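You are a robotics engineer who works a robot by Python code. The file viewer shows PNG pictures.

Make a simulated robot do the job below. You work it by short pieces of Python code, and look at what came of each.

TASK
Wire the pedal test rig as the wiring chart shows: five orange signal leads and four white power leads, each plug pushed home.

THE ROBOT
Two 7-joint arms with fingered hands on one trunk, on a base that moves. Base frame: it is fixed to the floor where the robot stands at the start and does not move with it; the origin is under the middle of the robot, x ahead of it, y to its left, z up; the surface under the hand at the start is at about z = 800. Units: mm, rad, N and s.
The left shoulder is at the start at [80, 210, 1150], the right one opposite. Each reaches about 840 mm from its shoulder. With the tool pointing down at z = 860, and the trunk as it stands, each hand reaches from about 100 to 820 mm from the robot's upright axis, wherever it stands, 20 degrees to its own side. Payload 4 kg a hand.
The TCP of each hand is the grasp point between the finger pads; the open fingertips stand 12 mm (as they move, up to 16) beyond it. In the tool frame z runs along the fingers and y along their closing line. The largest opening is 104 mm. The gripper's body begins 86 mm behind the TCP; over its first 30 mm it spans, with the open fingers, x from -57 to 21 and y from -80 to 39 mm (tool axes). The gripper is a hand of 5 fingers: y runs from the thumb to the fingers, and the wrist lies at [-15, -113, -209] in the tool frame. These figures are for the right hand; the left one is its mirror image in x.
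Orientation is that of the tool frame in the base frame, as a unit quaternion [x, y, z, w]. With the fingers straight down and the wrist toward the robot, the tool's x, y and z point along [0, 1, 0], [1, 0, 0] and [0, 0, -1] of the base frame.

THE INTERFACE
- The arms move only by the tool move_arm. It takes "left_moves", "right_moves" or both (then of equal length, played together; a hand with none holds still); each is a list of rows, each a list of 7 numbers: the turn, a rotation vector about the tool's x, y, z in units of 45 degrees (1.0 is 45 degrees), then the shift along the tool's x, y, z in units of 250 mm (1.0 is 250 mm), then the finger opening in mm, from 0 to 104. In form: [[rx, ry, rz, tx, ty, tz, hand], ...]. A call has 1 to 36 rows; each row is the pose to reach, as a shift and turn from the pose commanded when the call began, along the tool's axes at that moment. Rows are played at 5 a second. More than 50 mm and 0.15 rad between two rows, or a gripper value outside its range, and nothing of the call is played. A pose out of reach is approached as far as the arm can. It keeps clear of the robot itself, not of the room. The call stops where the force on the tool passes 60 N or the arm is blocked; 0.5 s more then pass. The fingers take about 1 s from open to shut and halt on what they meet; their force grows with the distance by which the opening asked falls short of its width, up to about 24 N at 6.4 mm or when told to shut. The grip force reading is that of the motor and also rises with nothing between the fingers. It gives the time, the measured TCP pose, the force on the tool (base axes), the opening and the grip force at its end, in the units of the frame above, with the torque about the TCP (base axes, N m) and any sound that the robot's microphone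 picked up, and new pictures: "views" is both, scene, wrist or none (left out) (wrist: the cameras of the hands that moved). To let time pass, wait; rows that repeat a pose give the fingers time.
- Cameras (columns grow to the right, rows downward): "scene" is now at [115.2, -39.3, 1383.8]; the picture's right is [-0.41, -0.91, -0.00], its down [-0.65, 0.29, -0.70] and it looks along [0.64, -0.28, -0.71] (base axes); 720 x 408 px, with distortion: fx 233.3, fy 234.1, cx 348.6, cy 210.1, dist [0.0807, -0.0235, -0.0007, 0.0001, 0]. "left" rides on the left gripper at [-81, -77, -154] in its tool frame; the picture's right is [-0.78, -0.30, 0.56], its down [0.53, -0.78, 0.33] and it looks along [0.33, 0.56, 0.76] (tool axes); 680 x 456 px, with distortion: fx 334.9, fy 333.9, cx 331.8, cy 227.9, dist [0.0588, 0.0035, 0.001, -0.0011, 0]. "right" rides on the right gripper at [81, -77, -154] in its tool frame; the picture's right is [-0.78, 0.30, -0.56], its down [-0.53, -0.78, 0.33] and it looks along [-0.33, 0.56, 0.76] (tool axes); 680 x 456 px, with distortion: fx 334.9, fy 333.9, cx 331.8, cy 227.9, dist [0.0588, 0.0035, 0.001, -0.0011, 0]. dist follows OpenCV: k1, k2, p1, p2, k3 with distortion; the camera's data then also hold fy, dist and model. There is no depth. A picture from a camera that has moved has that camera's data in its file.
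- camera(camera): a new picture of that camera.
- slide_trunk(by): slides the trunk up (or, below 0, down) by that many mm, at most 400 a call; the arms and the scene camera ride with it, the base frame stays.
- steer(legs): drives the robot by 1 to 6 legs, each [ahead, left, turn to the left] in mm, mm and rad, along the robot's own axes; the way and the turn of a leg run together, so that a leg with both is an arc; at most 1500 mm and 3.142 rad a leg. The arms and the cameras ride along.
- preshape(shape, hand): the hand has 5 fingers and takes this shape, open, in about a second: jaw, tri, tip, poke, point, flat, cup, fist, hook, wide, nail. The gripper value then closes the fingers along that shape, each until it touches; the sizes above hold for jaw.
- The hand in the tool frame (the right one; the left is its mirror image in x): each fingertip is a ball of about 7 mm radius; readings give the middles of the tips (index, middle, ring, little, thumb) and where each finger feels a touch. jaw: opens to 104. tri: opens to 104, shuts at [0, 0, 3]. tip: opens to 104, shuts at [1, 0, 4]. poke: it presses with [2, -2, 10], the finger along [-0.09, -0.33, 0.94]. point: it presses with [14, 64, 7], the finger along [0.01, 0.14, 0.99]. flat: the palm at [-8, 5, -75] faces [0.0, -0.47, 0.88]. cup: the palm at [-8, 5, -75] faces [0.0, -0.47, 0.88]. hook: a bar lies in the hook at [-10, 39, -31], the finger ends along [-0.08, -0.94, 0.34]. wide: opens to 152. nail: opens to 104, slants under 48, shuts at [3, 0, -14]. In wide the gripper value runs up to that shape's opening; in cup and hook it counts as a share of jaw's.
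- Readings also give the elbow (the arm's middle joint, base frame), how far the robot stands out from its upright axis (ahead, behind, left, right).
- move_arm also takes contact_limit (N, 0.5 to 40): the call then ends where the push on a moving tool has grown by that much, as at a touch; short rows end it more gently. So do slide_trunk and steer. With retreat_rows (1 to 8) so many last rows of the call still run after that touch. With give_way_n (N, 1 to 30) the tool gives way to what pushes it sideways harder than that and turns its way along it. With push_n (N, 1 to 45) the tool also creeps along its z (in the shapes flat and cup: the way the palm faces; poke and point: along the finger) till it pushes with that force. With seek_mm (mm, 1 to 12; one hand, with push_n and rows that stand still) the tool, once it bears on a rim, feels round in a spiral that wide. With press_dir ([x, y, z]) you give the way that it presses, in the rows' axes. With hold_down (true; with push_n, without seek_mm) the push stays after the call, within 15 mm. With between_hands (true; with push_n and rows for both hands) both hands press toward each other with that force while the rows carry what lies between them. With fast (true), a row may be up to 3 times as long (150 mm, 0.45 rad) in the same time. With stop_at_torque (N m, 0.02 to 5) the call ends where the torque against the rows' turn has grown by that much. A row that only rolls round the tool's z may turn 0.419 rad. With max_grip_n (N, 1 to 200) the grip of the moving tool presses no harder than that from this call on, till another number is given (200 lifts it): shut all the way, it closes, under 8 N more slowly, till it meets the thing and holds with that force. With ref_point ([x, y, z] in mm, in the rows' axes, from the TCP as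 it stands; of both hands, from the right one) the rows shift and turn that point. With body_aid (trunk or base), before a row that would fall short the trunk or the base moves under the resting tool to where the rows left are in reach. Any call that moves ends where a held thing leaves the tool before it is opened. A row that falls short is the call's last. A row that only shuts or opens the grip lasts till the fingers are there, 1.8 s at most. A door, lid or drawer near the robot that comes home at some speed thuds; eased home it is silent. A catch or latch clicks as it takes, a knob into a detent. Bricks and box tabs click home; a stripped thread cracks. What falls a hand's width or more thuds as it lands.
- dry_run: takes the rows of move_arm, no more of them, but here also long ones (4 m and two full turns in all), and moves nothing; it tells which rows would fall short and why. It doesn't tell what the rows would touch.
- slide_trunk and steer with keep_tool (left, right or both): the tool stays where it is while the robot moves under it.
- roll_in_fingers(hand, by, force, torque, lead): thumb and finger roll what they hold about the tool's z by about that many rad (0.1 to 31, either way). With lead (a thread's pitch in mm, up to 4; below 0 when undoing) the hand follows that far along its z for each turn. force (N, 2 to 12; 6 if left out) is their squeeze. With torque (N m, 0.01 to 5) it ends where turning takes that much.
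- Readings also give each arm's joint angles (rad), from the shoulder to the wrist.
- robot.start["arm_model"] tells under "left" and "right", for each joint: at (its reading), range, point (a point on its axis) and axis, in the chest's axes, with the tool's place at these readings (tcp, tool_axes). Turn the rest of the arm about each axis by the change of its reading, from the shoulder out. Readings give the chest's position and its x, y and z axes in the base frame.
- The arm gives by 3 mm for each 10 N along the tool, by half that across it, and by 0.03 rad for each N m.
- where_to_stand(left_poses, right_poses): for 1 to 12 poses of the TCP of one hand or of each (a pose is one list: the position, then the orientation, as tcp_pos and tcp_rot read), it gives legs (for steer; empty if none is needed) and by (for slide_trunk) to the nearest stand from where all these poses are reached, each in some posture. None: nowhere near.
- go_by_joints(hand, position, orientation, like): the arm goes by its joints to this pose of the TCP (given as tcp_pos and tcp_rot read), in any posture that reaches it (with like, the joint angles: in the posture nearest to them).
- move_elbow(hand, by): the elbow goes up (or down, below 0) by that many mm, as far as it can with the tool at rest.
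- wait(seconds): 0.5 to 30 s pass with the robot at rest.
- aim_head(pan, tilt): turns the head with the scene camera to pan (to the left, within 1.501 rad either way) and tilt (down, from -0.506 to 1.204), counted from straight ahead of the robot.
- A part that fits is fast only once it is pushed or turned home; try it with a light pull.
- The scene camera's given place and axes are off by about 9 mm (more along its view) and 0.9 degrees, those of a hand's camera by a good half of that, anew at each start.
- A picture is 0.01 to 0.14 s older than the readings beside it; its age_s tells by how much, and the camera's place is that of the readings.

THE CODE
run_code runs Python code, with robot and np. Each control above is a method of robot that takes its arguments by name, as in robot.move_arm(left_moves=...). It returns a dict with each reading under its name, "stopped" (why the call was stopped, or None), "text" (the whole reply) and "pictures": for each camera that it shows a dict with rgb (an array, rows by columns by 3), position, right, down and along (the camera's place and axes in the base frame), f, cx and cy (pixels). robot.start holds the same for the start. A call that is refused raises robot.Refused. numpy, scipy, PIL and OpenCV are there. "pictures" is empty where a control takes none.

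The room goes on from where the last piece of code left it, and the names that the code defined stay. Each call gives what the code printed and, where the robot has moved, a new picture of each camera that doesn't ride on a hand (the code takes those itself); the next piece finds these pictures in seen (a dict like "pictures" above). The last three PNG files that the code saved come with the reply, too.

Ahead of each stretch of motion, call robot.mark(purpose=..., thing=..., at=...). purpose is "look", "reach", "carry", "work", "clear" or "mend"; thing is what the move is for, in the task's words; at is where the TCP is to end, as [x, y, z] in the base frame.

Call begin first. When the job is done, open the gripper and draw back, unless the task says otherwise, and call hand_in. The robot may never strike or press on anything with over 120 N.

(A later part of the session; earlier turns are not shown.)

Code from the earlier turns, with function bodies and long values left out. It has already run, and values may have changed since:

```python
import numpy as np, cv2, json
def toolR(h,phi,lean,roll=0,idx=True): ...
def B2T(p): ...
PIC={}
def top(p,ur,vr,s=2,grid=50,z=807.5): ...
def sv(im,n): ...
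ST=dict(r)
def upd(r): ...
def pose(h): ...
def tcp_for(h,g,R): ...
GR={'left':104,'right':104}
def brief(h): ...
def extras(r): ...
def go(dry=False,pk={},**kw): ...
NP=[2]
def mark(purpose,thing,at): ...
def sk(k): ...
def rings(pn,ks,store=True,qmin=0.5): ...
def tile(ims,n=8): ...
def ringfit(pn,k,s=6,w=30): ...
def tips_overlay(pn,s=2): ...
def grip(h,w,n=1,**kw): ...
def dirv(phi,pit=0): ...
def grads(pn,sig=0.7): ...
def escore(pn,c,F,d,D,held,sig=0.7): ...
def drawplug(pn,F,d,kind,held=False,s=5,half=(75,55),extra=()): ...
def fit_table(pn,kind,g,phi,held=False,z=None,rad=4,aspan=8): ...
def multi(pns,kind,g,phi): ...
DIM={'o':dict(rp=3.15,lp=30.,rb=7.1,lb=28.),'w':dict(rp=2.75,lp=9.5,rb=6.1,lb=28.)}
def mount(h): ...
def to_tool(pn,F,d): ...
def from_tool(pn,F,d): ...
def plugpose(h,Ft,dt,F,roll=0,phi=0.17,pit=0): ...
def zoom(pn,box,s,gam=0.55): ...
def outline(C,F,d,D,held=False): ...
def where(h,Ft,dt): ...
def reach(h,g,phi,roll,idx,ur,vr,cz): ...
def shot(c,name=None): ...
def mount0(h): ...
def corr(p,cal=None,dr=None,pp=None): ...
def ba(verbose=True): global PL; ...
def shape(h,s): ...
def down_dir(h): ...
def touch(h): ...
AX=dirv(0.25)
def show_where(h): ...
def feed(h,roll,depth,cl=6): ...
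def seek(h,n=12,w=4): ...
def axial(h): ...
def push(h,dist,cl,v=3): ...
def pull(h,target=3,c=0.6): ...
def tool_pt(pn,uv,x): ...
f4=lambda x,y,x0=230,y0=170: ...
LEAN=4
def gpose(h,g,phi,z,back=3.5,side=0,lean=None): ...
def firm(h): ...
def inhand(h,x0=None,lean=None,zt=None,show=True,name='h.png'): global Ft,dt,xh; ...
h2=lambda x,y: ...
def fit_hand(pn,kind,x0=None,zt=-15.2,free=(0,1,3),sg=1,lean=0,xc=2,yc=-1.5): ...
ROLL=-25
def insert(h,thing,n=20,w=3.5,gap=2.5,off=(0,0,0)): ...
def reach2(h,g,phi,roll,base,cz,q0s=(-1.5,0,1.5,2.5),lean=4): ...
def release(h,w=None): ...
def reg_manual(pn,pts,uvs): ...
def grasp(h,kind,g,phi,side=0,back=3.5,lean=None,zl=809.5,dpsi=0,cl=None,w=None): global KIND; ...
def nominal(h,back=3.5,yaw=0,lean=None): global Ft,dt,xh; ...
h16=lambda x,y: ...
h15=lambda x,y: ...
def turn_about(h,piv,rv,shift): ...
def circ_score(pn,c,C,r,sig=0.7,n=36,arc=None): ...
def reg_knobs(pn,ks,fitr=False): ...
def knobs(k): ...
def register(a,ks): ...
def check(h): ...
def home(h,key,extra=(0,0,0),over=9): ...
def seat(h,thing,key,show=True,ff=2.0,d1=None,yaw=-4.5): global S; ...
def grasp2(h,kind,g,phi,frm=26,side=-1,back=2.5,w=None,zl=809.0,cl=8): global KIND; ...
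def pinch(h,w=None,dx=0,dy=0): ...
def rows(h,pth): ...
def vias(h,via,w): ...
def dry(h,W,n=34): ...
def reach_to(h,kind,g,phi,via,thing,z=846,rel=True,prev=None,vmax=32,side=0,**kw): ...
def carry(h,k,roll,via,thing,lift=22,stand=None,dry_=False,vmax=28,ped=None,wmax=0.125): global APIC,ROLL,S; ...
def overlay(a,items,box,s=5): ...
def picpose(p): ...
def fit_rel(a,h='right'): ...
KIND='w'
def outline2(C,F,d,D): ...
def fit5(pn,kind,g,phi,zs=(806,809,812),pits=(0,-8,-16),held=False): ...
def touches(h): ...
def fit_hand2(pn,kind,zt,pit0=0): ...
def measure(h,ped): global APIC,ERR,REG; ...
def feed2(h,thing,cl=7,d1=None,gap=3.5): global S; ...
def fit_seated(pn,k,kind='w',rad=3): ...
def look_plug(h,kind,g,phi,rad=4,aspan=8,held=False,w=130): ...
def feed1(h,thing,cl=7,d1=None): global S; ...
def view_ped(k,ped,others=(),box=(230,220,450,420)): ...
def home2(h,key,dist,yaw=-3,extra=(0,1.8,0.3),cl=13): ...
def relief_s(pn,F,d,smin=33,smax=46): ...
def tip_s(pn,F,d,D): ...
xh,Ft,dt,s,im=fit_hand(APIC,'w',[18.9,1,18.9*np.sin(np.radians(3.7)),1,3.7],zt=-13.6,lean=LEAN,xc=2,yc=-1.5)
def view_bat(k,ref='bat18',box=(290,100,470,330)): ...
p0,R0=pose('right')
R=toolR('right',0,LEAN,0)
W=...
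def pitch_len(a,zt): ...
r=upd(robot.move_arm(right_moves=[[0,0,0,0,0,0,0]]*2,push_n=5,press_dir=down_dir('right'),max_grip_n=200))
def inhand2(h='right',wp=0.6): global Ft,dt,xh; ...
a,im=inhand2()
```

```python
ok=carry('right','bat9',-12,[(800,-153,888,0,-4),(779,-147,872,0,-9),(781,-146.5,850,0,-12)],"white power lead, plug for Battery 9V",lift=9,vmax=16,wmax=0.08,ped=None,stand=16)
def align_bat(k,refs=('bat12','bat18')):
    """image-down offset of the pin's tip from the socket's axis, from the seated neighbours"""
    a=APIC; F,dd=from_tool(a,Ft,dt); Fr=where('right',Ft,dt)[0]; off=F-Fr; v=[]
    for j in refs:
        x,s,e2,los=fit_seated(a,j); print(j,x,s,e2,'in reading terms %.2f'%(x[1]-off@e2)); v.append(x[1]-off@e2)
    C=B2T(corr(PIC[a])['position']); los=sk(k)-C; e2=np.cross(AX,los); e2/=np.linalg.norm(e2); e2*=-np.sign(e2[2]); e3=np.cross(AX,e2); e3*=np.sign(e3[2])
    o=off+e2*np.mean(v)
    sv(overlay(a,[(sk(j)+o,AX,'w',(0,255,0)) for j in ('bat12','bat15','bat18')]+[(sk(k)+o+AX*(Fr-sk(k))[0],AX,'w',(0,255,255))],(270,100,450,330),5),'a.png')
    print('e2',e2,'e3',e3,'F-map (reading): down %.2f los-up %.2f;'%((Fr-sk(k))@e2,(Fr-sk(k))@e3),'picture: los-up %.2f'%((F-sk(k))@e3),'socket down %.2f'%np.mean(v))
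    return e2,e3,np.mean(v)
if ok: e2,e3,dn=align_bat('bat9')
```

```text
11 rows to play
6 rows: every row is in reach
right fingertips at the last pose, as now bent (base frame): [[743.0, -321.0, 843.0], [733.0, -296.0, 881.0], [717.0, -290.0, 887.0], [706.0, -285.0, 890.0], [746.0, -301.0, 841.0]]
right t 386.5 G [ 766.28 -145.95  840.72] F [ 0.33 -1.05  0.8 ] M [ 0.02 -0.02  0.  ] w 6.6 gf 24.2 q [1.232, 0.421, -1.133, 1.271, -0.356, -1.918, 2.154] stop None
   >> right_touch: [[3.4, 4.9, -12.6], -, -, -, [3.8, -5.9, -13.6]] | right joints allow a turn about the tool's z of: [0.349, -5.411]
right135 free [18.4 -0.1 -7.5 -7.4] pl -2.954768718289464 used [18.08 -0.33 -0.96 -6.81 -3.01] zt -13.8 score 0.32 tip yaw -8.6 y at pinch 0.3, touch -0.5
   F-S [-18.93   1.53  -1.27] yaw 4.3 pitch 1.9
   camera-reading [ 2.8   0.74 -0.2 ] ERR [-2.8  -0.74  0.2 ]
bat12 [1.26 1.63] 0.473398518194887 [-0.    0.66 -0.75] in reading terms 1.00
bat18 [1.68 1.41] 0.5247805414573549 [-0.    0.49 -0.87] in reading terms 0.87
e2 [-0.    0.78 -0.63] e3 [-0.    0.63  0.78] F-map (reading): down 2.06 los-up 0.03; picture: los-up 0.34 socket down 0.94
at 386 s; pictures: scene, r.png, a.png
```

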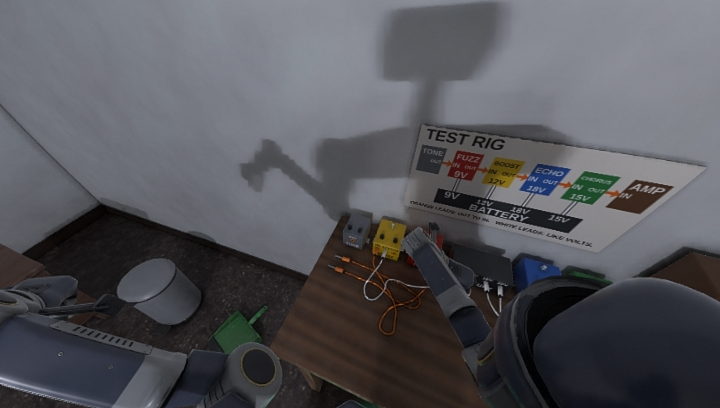

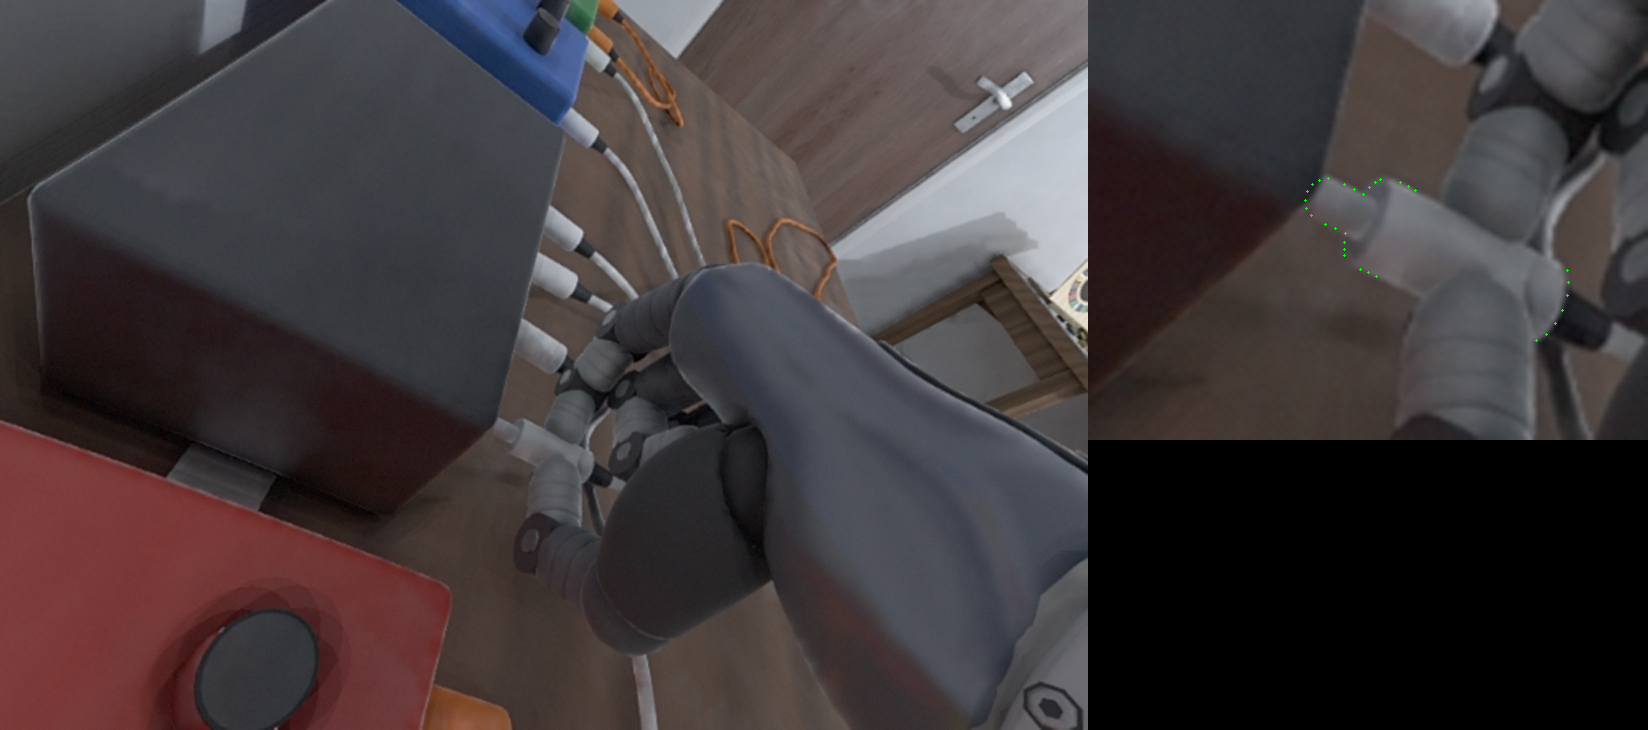

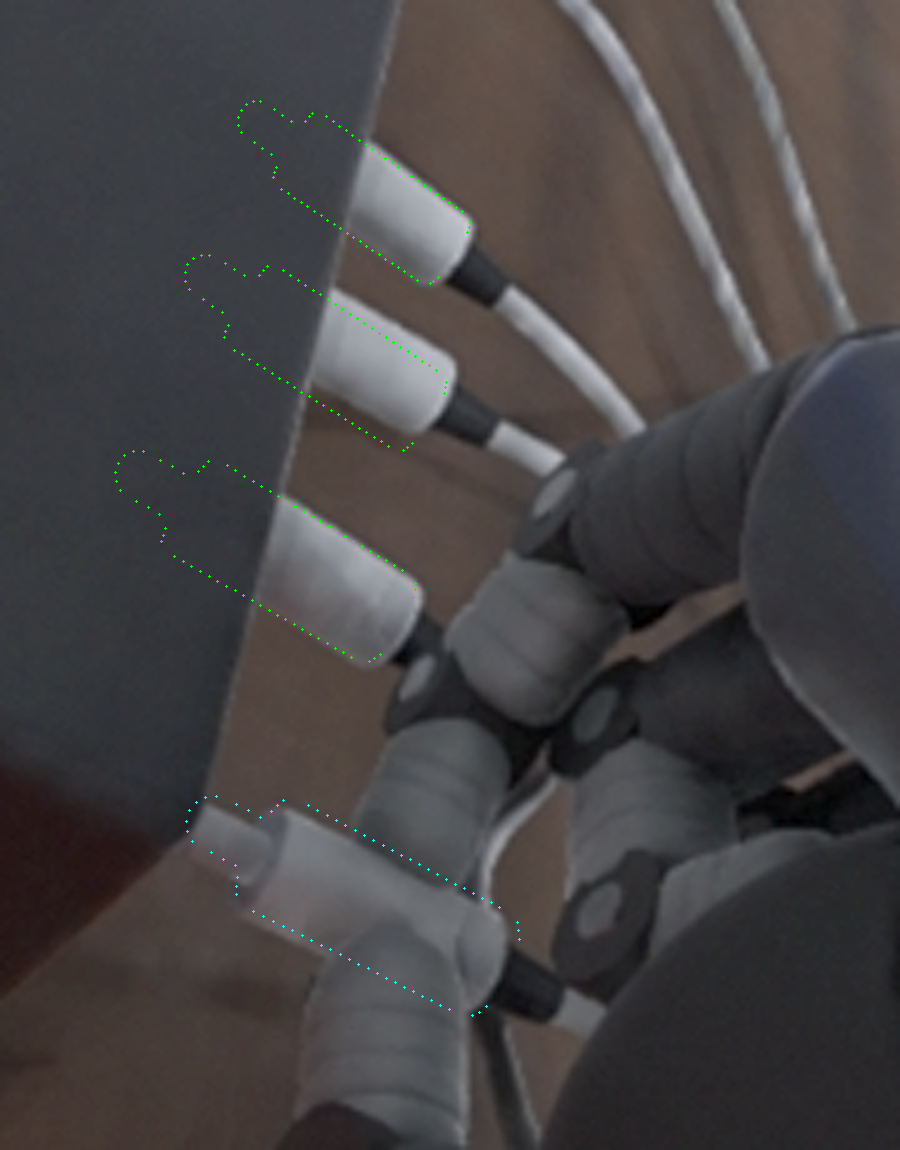

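```python
x,F_,d_,s,im=fit_hand(APIC,'w',None,zt=-13.8,lean=LEAN,xc=2,yc=-1.5); F,d=from_tool(APIC,F_,d_)
print(x,s,relief_s(APIC,F,d),tip_s(APIC,F,d,DIM['w']),np.array(ST['right_fingertips'])[[0,4]])
tl=[zoom(n,(295,250,405,325),6,0.6) for n in ('right134',APIC,'right114','right122')]
sv(np.vstack([np.hstack(tl[:2]),np.hstack(tl[2:])]),'a.png')
```

```text
[18.23  0.13  0.   -4.31  0.  ] 0.29627449957231783 (np.float64(38.40000000000008), np.float64(12.645272911714237)) (np.float64(7.8999999999999915), np.float64(7.2491253486052285)) [[  5.    9.  -14. ]
 [  2.1 -10.2 -15.7]]
at 386 s; pictures: a.png
```

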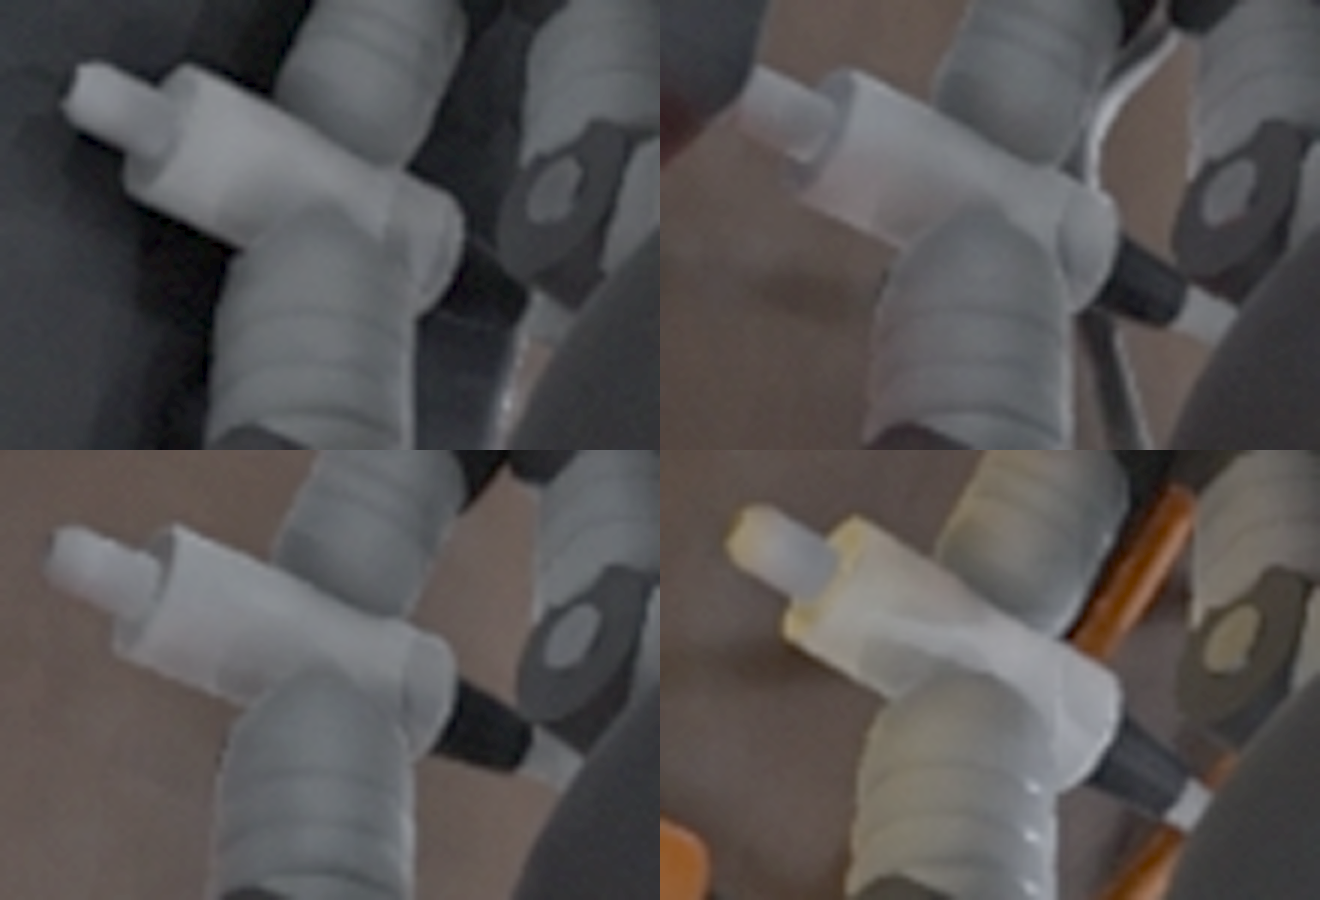

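```python
xh,Ft,dt=x,F_,d_
S=sk('bat9'); ERR=e2*0.85+e3*1.6; print(ERR); show_where('right')
T=S+ERR; mark("work","white power lead, plug into Battery 9V",plugpose('right',Ft,dt,S,ROLL)[0]); S=T
r=go(right=[plugpose('right',Ft,dt,T-AX*14,ROLL)+(0,),plugpose('right',Ft,dt,T-AX*3.5,ROLL)+(0,)],pk=dict(vmax=2.5),contact_limit=6)
e=show_where('right'); print('depth',9.5+e[0]+0.15*axial('right'))
view_bat('bat9')
```

```text
[-0.01  1.67  0.71]
   F-S [-18.81   0.88  -2.14] yaw 1.2 pitch -0.5
right t 388.8 G [ 779.73 -145.03  844.21] F [-1.26 -0.78 -0.7 ] M [-0.    0.02  0.  ] w 6.3 gf 23.8 q [1.178, 0.463, -1.094, 1.222, -0.326, -1.92, 2.178] stop stopped in row 9 (right hand): the force on the tool changed by as much as was asked; the commanded pose now lies on the row's line, as far along as the tool got
   >> right_touch: [[2.9, 4.9, -12.0], -, -, -, [3.5, -6.1, -13.3]] | right joints allow a turn about the tool's z of: [1.396, -2.443] | stopped in row 9 (right hand): the force on the tool changed by as much as was asked; the commanded pose now lies on the row's line, as far along as the tool got
   F-S [-5.37 -0.15  0.84] yaw 0.4 pitch 0.1
depth 3.9413119789109547
[0.93 0.78] 0.5161378977843502
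at 389 s; pictures: scene, a.png
```

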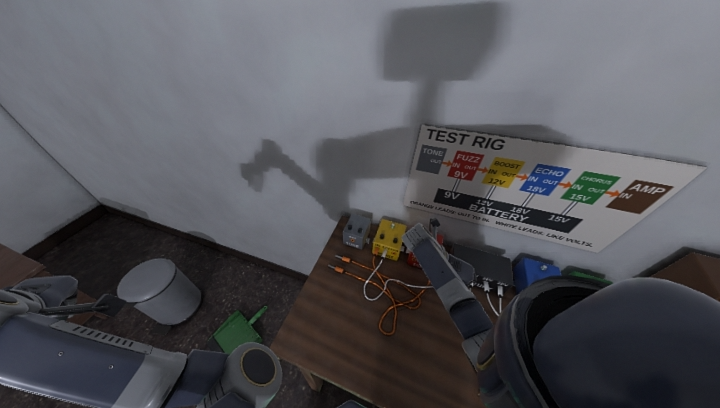

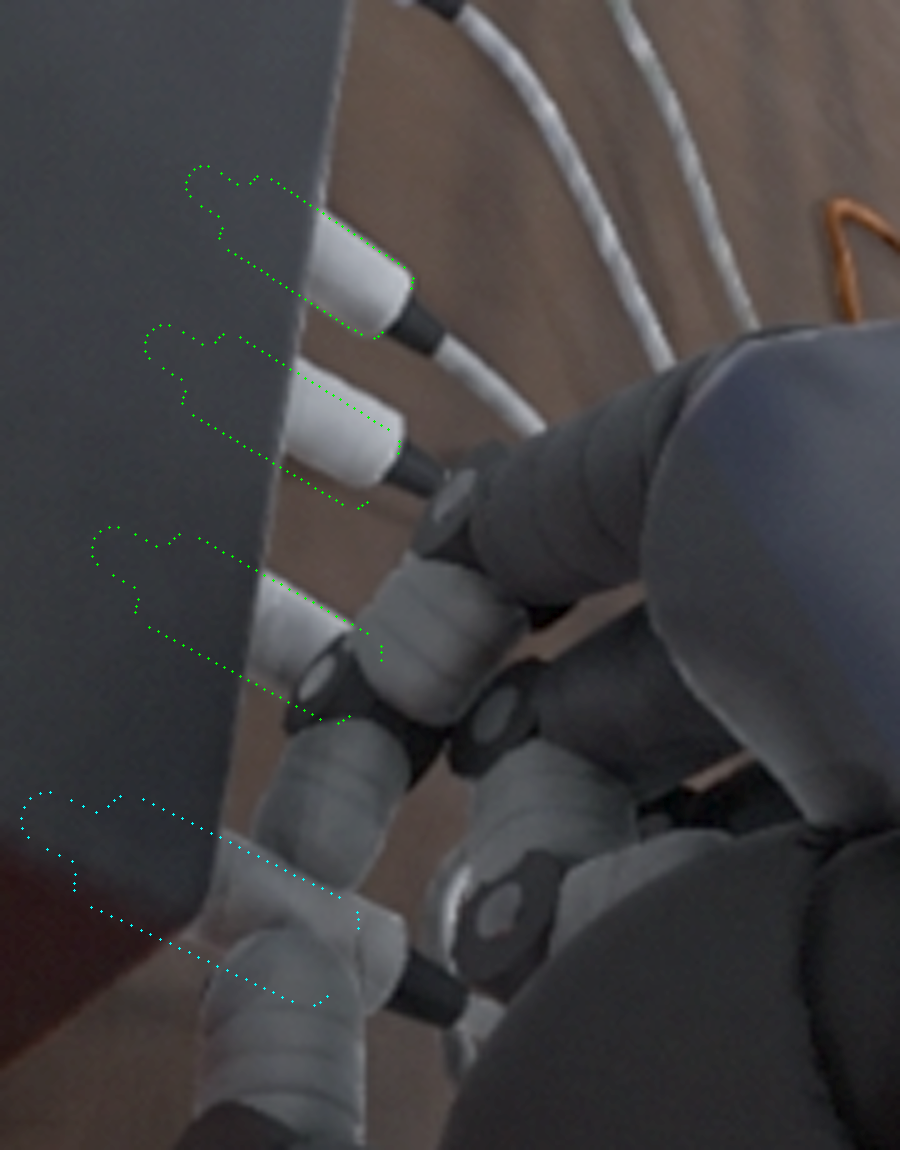

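```python
sn=home2('right','bat9',13.5,extra=(0,2.2,0.2),cl=17)
view_bat('bat9')
b=shot('scene'); sv(top(PIC[b],(380,900),(-300,320),2,50,z=806),'b.png')
```

```text
right t 390.3 G [ 787.9  -143.85  842.62] F [-15.56  -2.34   1.3 ] M [ 0.06 -0.21 -0.03] w 5.9 gf 24.2 q [1.101, 0.513, -1.037, 1.14, -0.272, -1.932, 2.227] stop None
   >> right_touch: [[3.2, 4.4, -11.5], -, -, -, [2.6, -6.0, -12.9]] | right joints allow a turn about the tool's z of: [1.222, -2.443] | heard: snap
   F-S [ 2.7   0.04 -0.8 ] yaw -2.8 pitch -0.1
SNAP
right t 391.6 G [ 783.37 -143.97  843.84] F [ 5.67 -1.64 -1.2 ] M [0.05 0.05 0.06] w 5.9 gf 24.4 q [1.131, 0.483, -1.049, 1.187, -0.304, -1.936, 2.215] stop None
   >> right_touch: [[2.6, 5.4, -10.5], -, -, -, [5.4, -5.6, -13.4]] | right joints allow a turn about the tool's z of: [1.396, -2.618]
   F-S [-1.82  0.09  0.58] yaw -2.3 pitch 0.5
   pull 5.7 N
[0.59 1.17] 0.4957945364468892
at 392 s; pictures: scene, a.png, b.png
```

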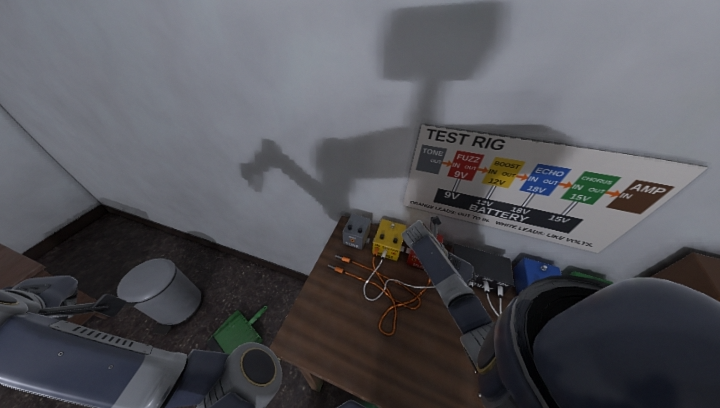

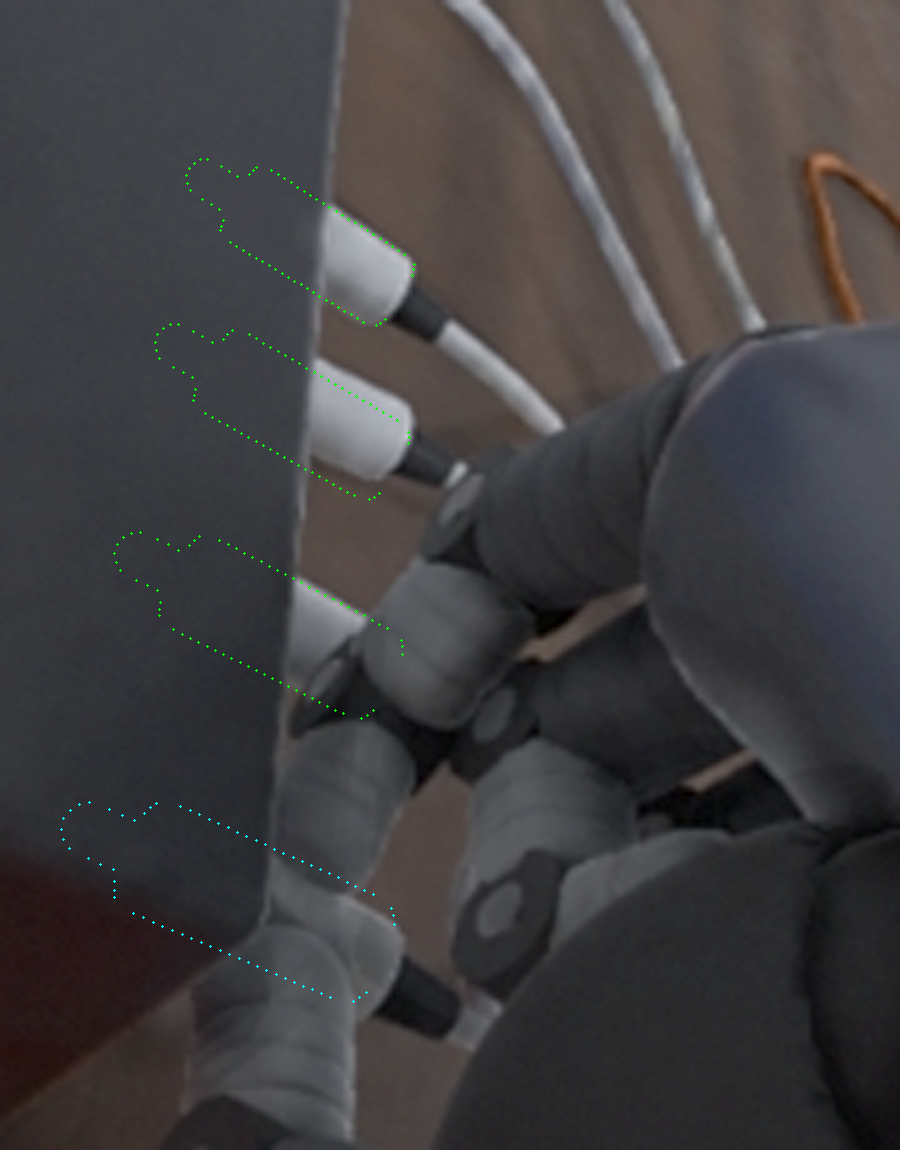

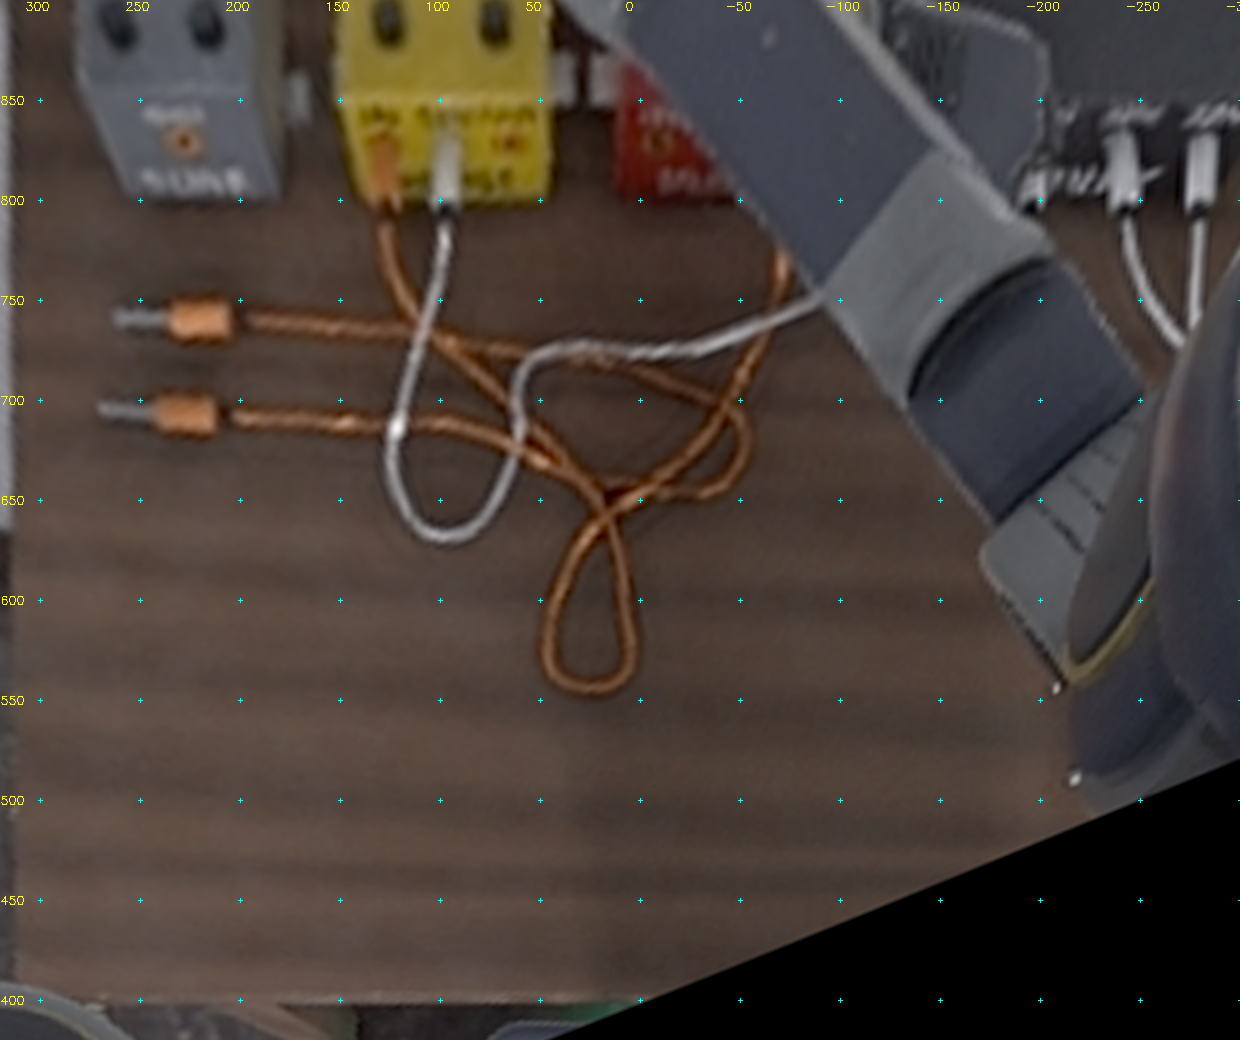

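```python
W=vias('right',[(700,-200,888,24,-4),(590,-330,886,66,0)],21)+[gpose('right',(500,-331),93,858)+(21,)]
p0,R0=pose('right'); up=(p0-R0[:,2]*22-AX*6,R0,20)
if dry('right',[up]+W+[gpose('right',(500,-331),93,806)+(21,)]):
    mark("clear","plug in Battery 9V",pose('right')[0]+[-6,0,22]); up=release('right')
    view_bat('bat9'); 
    x,s,e2,los=fit_seated('right%d'%(NP[0]-1),'bat9'); print('bat9',x,s)
```

```text
17 rows: every row is in reach
right fingertips at the last pose, as now bent (base frame): [[425.0, -429.0, 809.0], [411.0, -443.0, 852.0], [406.0, -459.0, 858.0], [403.0, -471.0, 862.0], [405.0, -426.0, 811.0]]
right t 393.3 G [ 785.2  -144.27  843.93] F [-0.28  0.35  1.3 ] M [-0.03  0.    0.05] w 17.6 gf 0.0 q [1.129, 0.483, -1.049, 1.185, -0.3, -1.936, 2.215] stop None
   >> left_mean force: [0.02, -0.01, 0.02] | right_mean force: [0.94, -0.54, -0.26] | right joints allow a turn about the tool's z of: [1.396, -0.873]
   tips [[2.7, 15.8, -14.3], [3.0, -16.2, -14.8]]
[0.83 0.3 ] 0.5234994354775638
bat9 [0.06 0.94] 0.3340843672390205
at 393 s; pictures: scene, a.png
```

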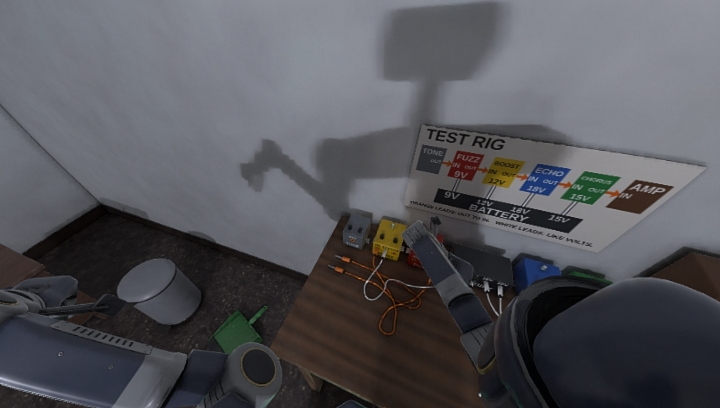

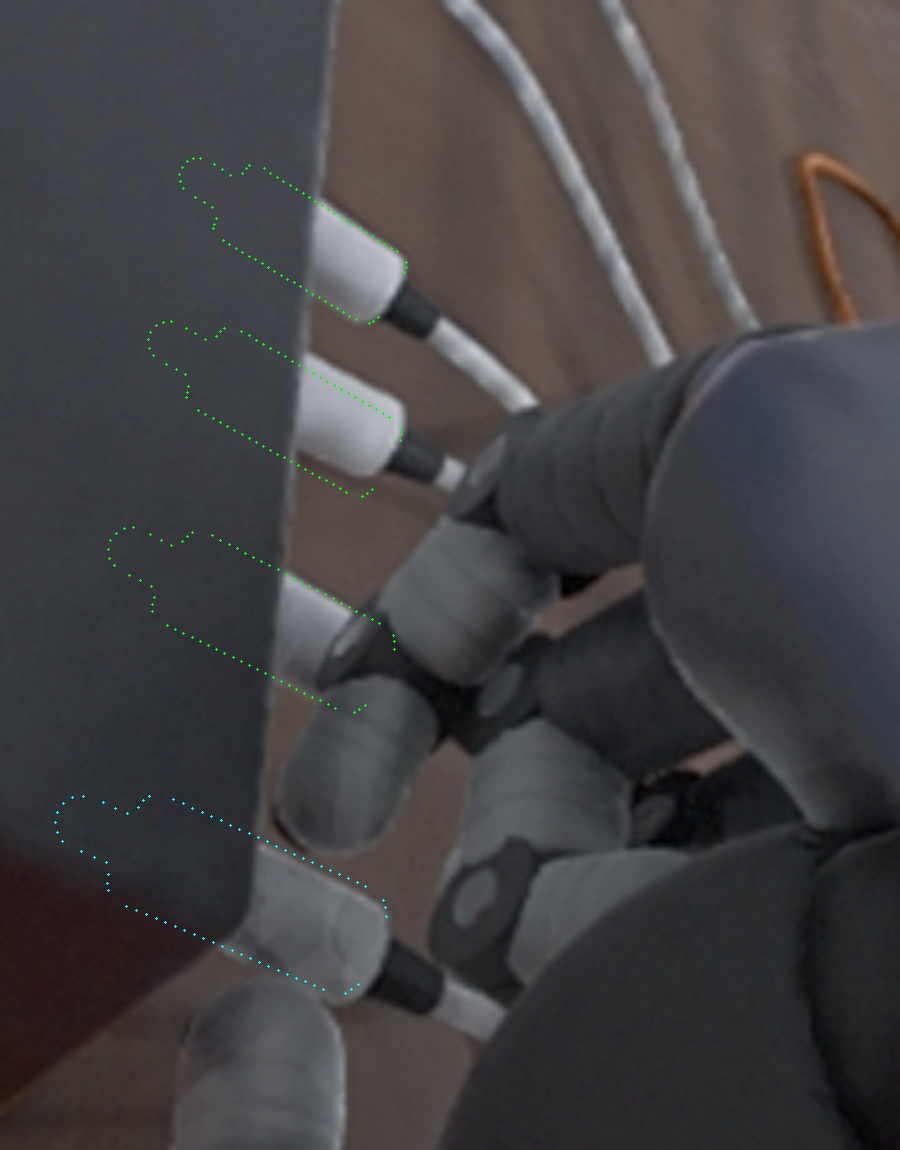

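```python
mark("reach","white power lead (Fuzz 9V), second plug",gpose('right',(500,-331),93,806)[0])
r=go(right=[up]+W,pk=dict(vmax=34))
a=shot('right'); sv(zoom(a,(0,0,680,456),2,0.7),'b.png'); sv(top(PIC[a],(400,720),(-480,-130),3,50),'a.png')
```

```text
right t 397.8 G [ 494.92 -331.04  859.93] F [-0.53  0.09 -0.7 ] M [-0.01 -0.01  0.04] w 21.1 gf 0.1 q [1.501, -0.087, 0.873, 1.737, 0.717, -1.744, -1.504] stop None
   >> right joints allow a turn about the tool's z of: [2.793, -0.349]
at 398 s; pictures: scene, b.png, a.png
```

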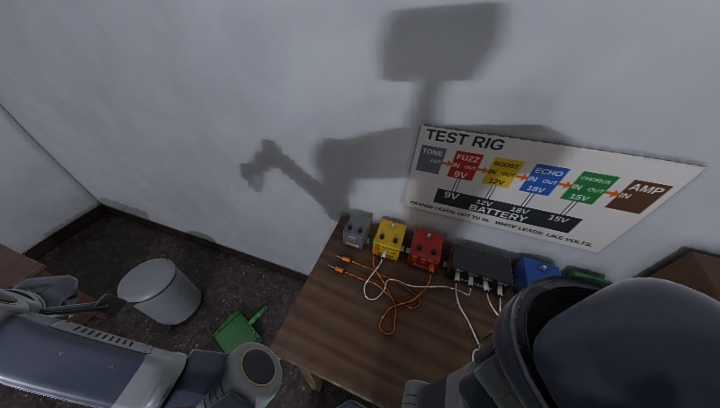

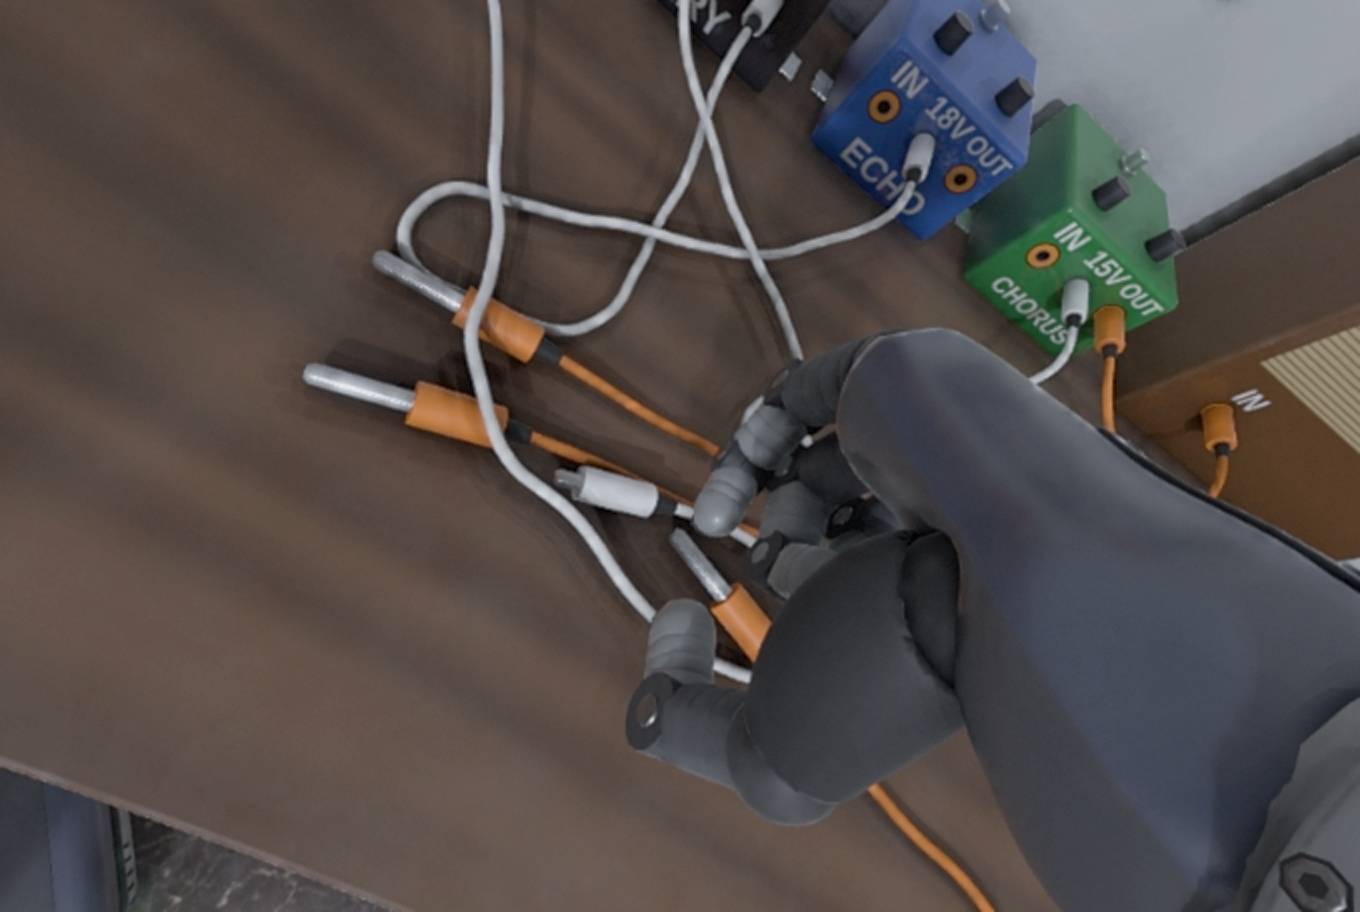

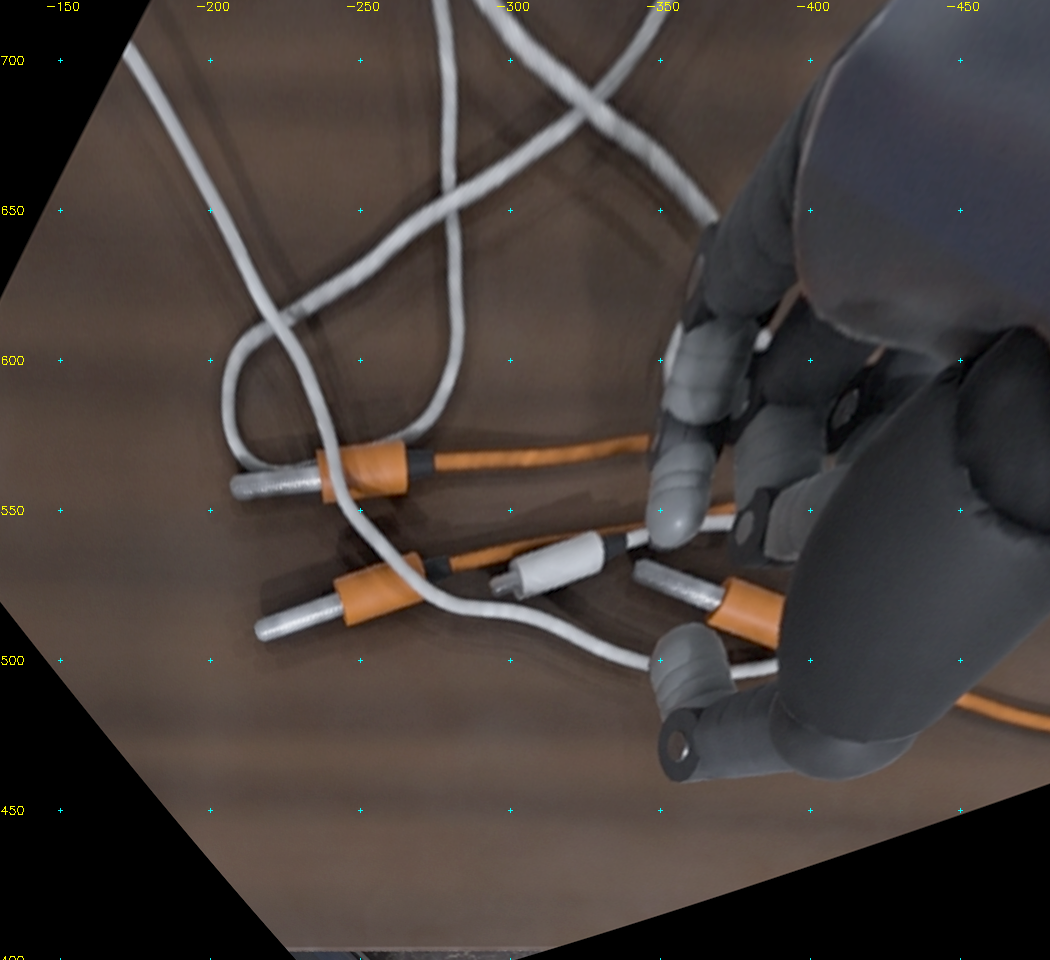

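```python
a='right%d'%(NP[0]-1); off=fit_rel(a)*[1,1,0]
for nm,k,gg,pp in (('W4a','w',(531.5,-316.5),110),('O3a','o',(563,-251),97),('O3b','o',(524,-257),110)):
    x=fit_table(a,k,gg,pp); print(nm,x[0]-off,x[1],x[2])
x=fit_table(a,'o',(515,-383),66,held=True); print('O5b',x[0]-off,x[1],x[2])
g,ph=x[0]-off,x[1]
res=reach_to('right','o',g[:2]+dirv(ph)[:2]*4,ph,[],"orange signal lead (Echo OUT to Chorus IN), first plug",z=842,rel=False,vmax=20,rad=6,w=160)
if res: g,ph=res
a='right%d'%(NP[0]-1); sv(zoom(a,(0,0,680,456),2,0.7),'b.png')
```

```text
W4a [ 534.   -314.92  806.  ] 109.50383345762842 0.642433701456195
O3a [ 565.02 -249.68  806.8 ] 97.03087781053804 0.4605503382023395
O3b [ 525.51 -255.77  806.8 ] 109.18228675268008 0.5752350706599926
O5b [ 516.93 -382.26  806.8 ] 68.76400042984812 0.5688789359671952
6 rows: every row is in reach
right fingertips at the last pose, as now bent (base frame): [[441.0, -493.0, 806.0], [414.0, -493.0, 839.0], [403.0, -505.0, 846.0], [396.0, -514.0, 851.0], [411.0, -473.0, 807.0]]
right t 399.4 G [ 516.33 -380.77  843.51] F [-0.43 -0.4  -0.1 ] M [ 0.01 -0.02  0.01] w 22.7 gf 0.1 q [1.496, -0.087, 0.819, 1.682, 0.686, -1.414, -1.164] stop None
   >> right joints allow a turn about the tool's z of: [2.618, -0.873]
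right141 plug [ 516.47 -381.49  806.8 ] phi 69.0 score 0.51 off [-0.84 -2.64  0.  ]
at 399 s; pictures: scene, a.png, b.png
```

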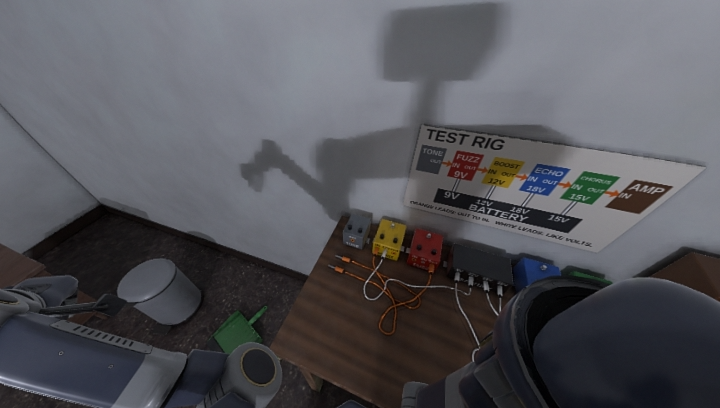

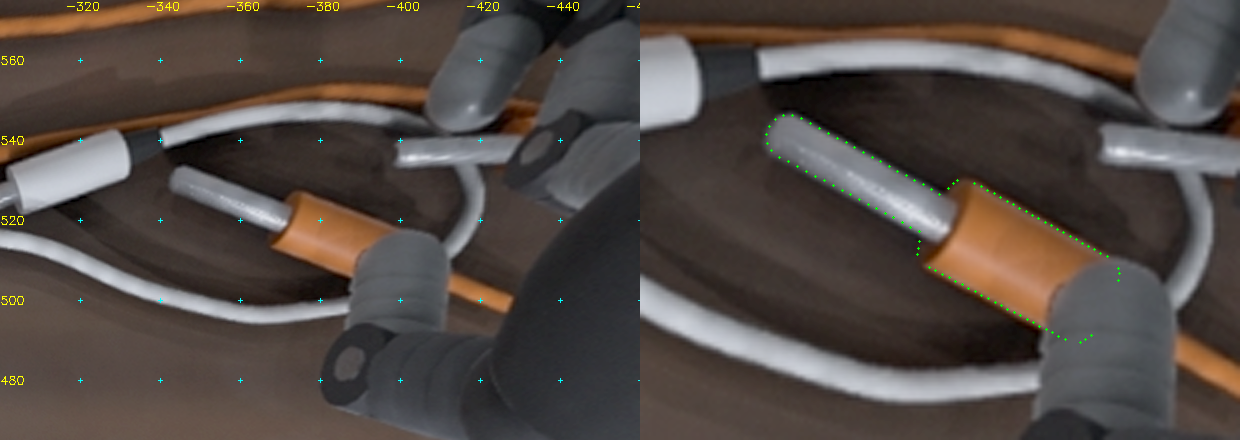

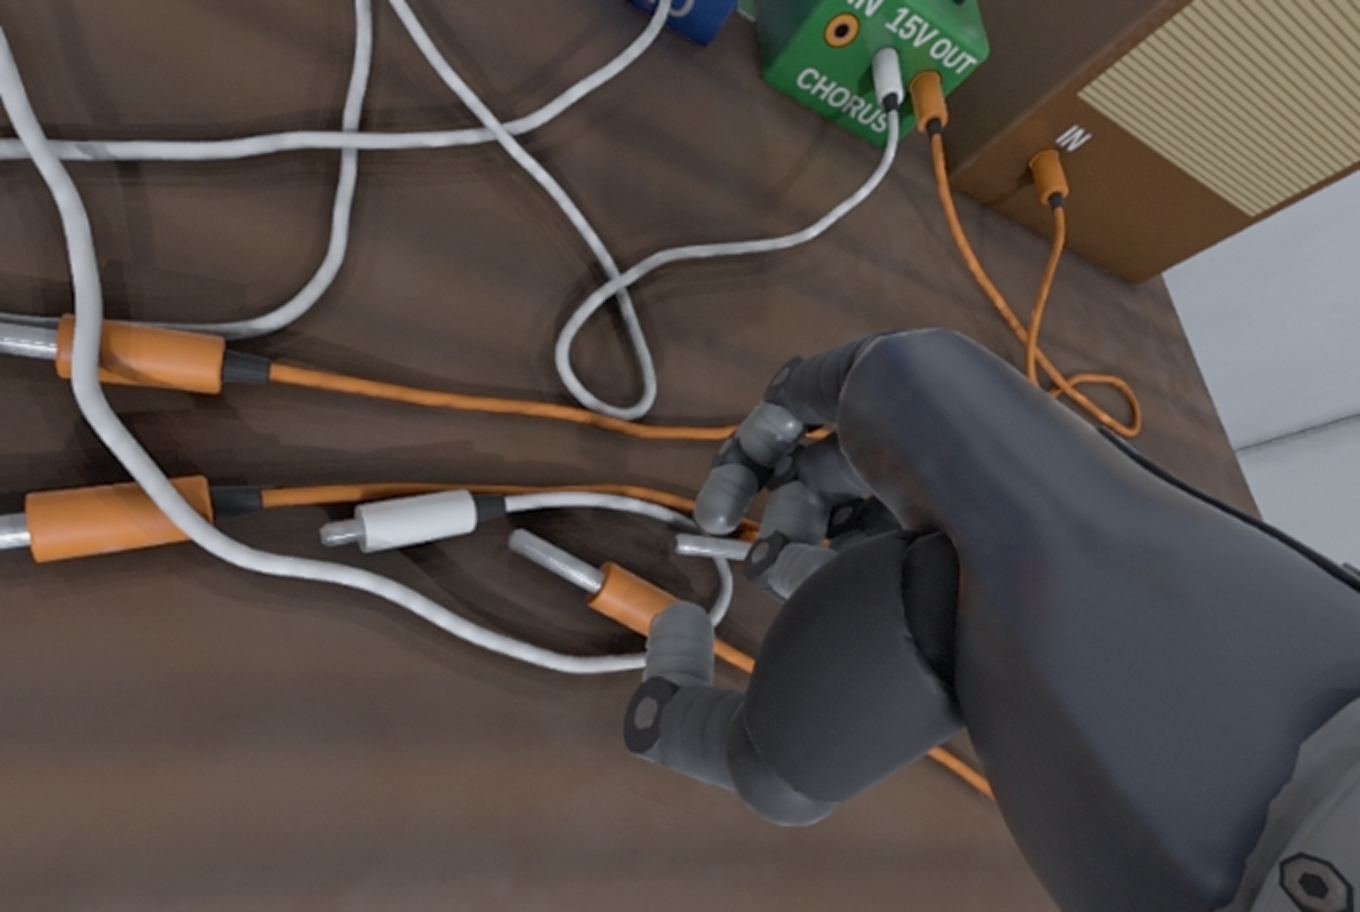

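```python
KIND='o'
W=[gpose('right',g,ph,824,-3,0.5)+(20,),gpose('right',g,ph,810.5,-3,0.5)+(20,)]
r=go(right=W,pk=dict(vmax=9),contact_limit=4)
r=upd(robot.move_arm(right_moves=[[0,0,0,0,0,0,x] for x in (20,0,0,0)],push_n=2,press_dir=down_dir('right'),max_grip_n=9)); GR['right']=0; brief('right'); print(touch('right'))
a=shot('right'); sv(zoom(a,(200,150,500,380),4,0.7),'a.png')
```

```text
right t 401.2 G [ 517.55 -379.38  810.02] F [0.29 0.06 0.  ] M [ 0.01 -0.01 -0.01] w 19.4 gf 0.0 q [1.48, -0.099, 0.805, 1.578, 0.7, -1.318, -1.21] stop None
   >> right joints allow a turn about the tool's z of: [2.967, -1.222]
right t 403.2 G [ 518.45 -380.17  808.92] F [-0.27 -0.16  3.1 ] M [-0.01  0.04 -0.01] w 8.0 gf 8.9 q [1.48, -0.098, 0.805, 1.574, 0.7, -1.312, -1.213] stop None
['right_touch: [[3.0, 5.9, -11.7], -, -, -, [3.7, -7.8, -13.9]]']
at 403 s; pictures: scene, a.png
```

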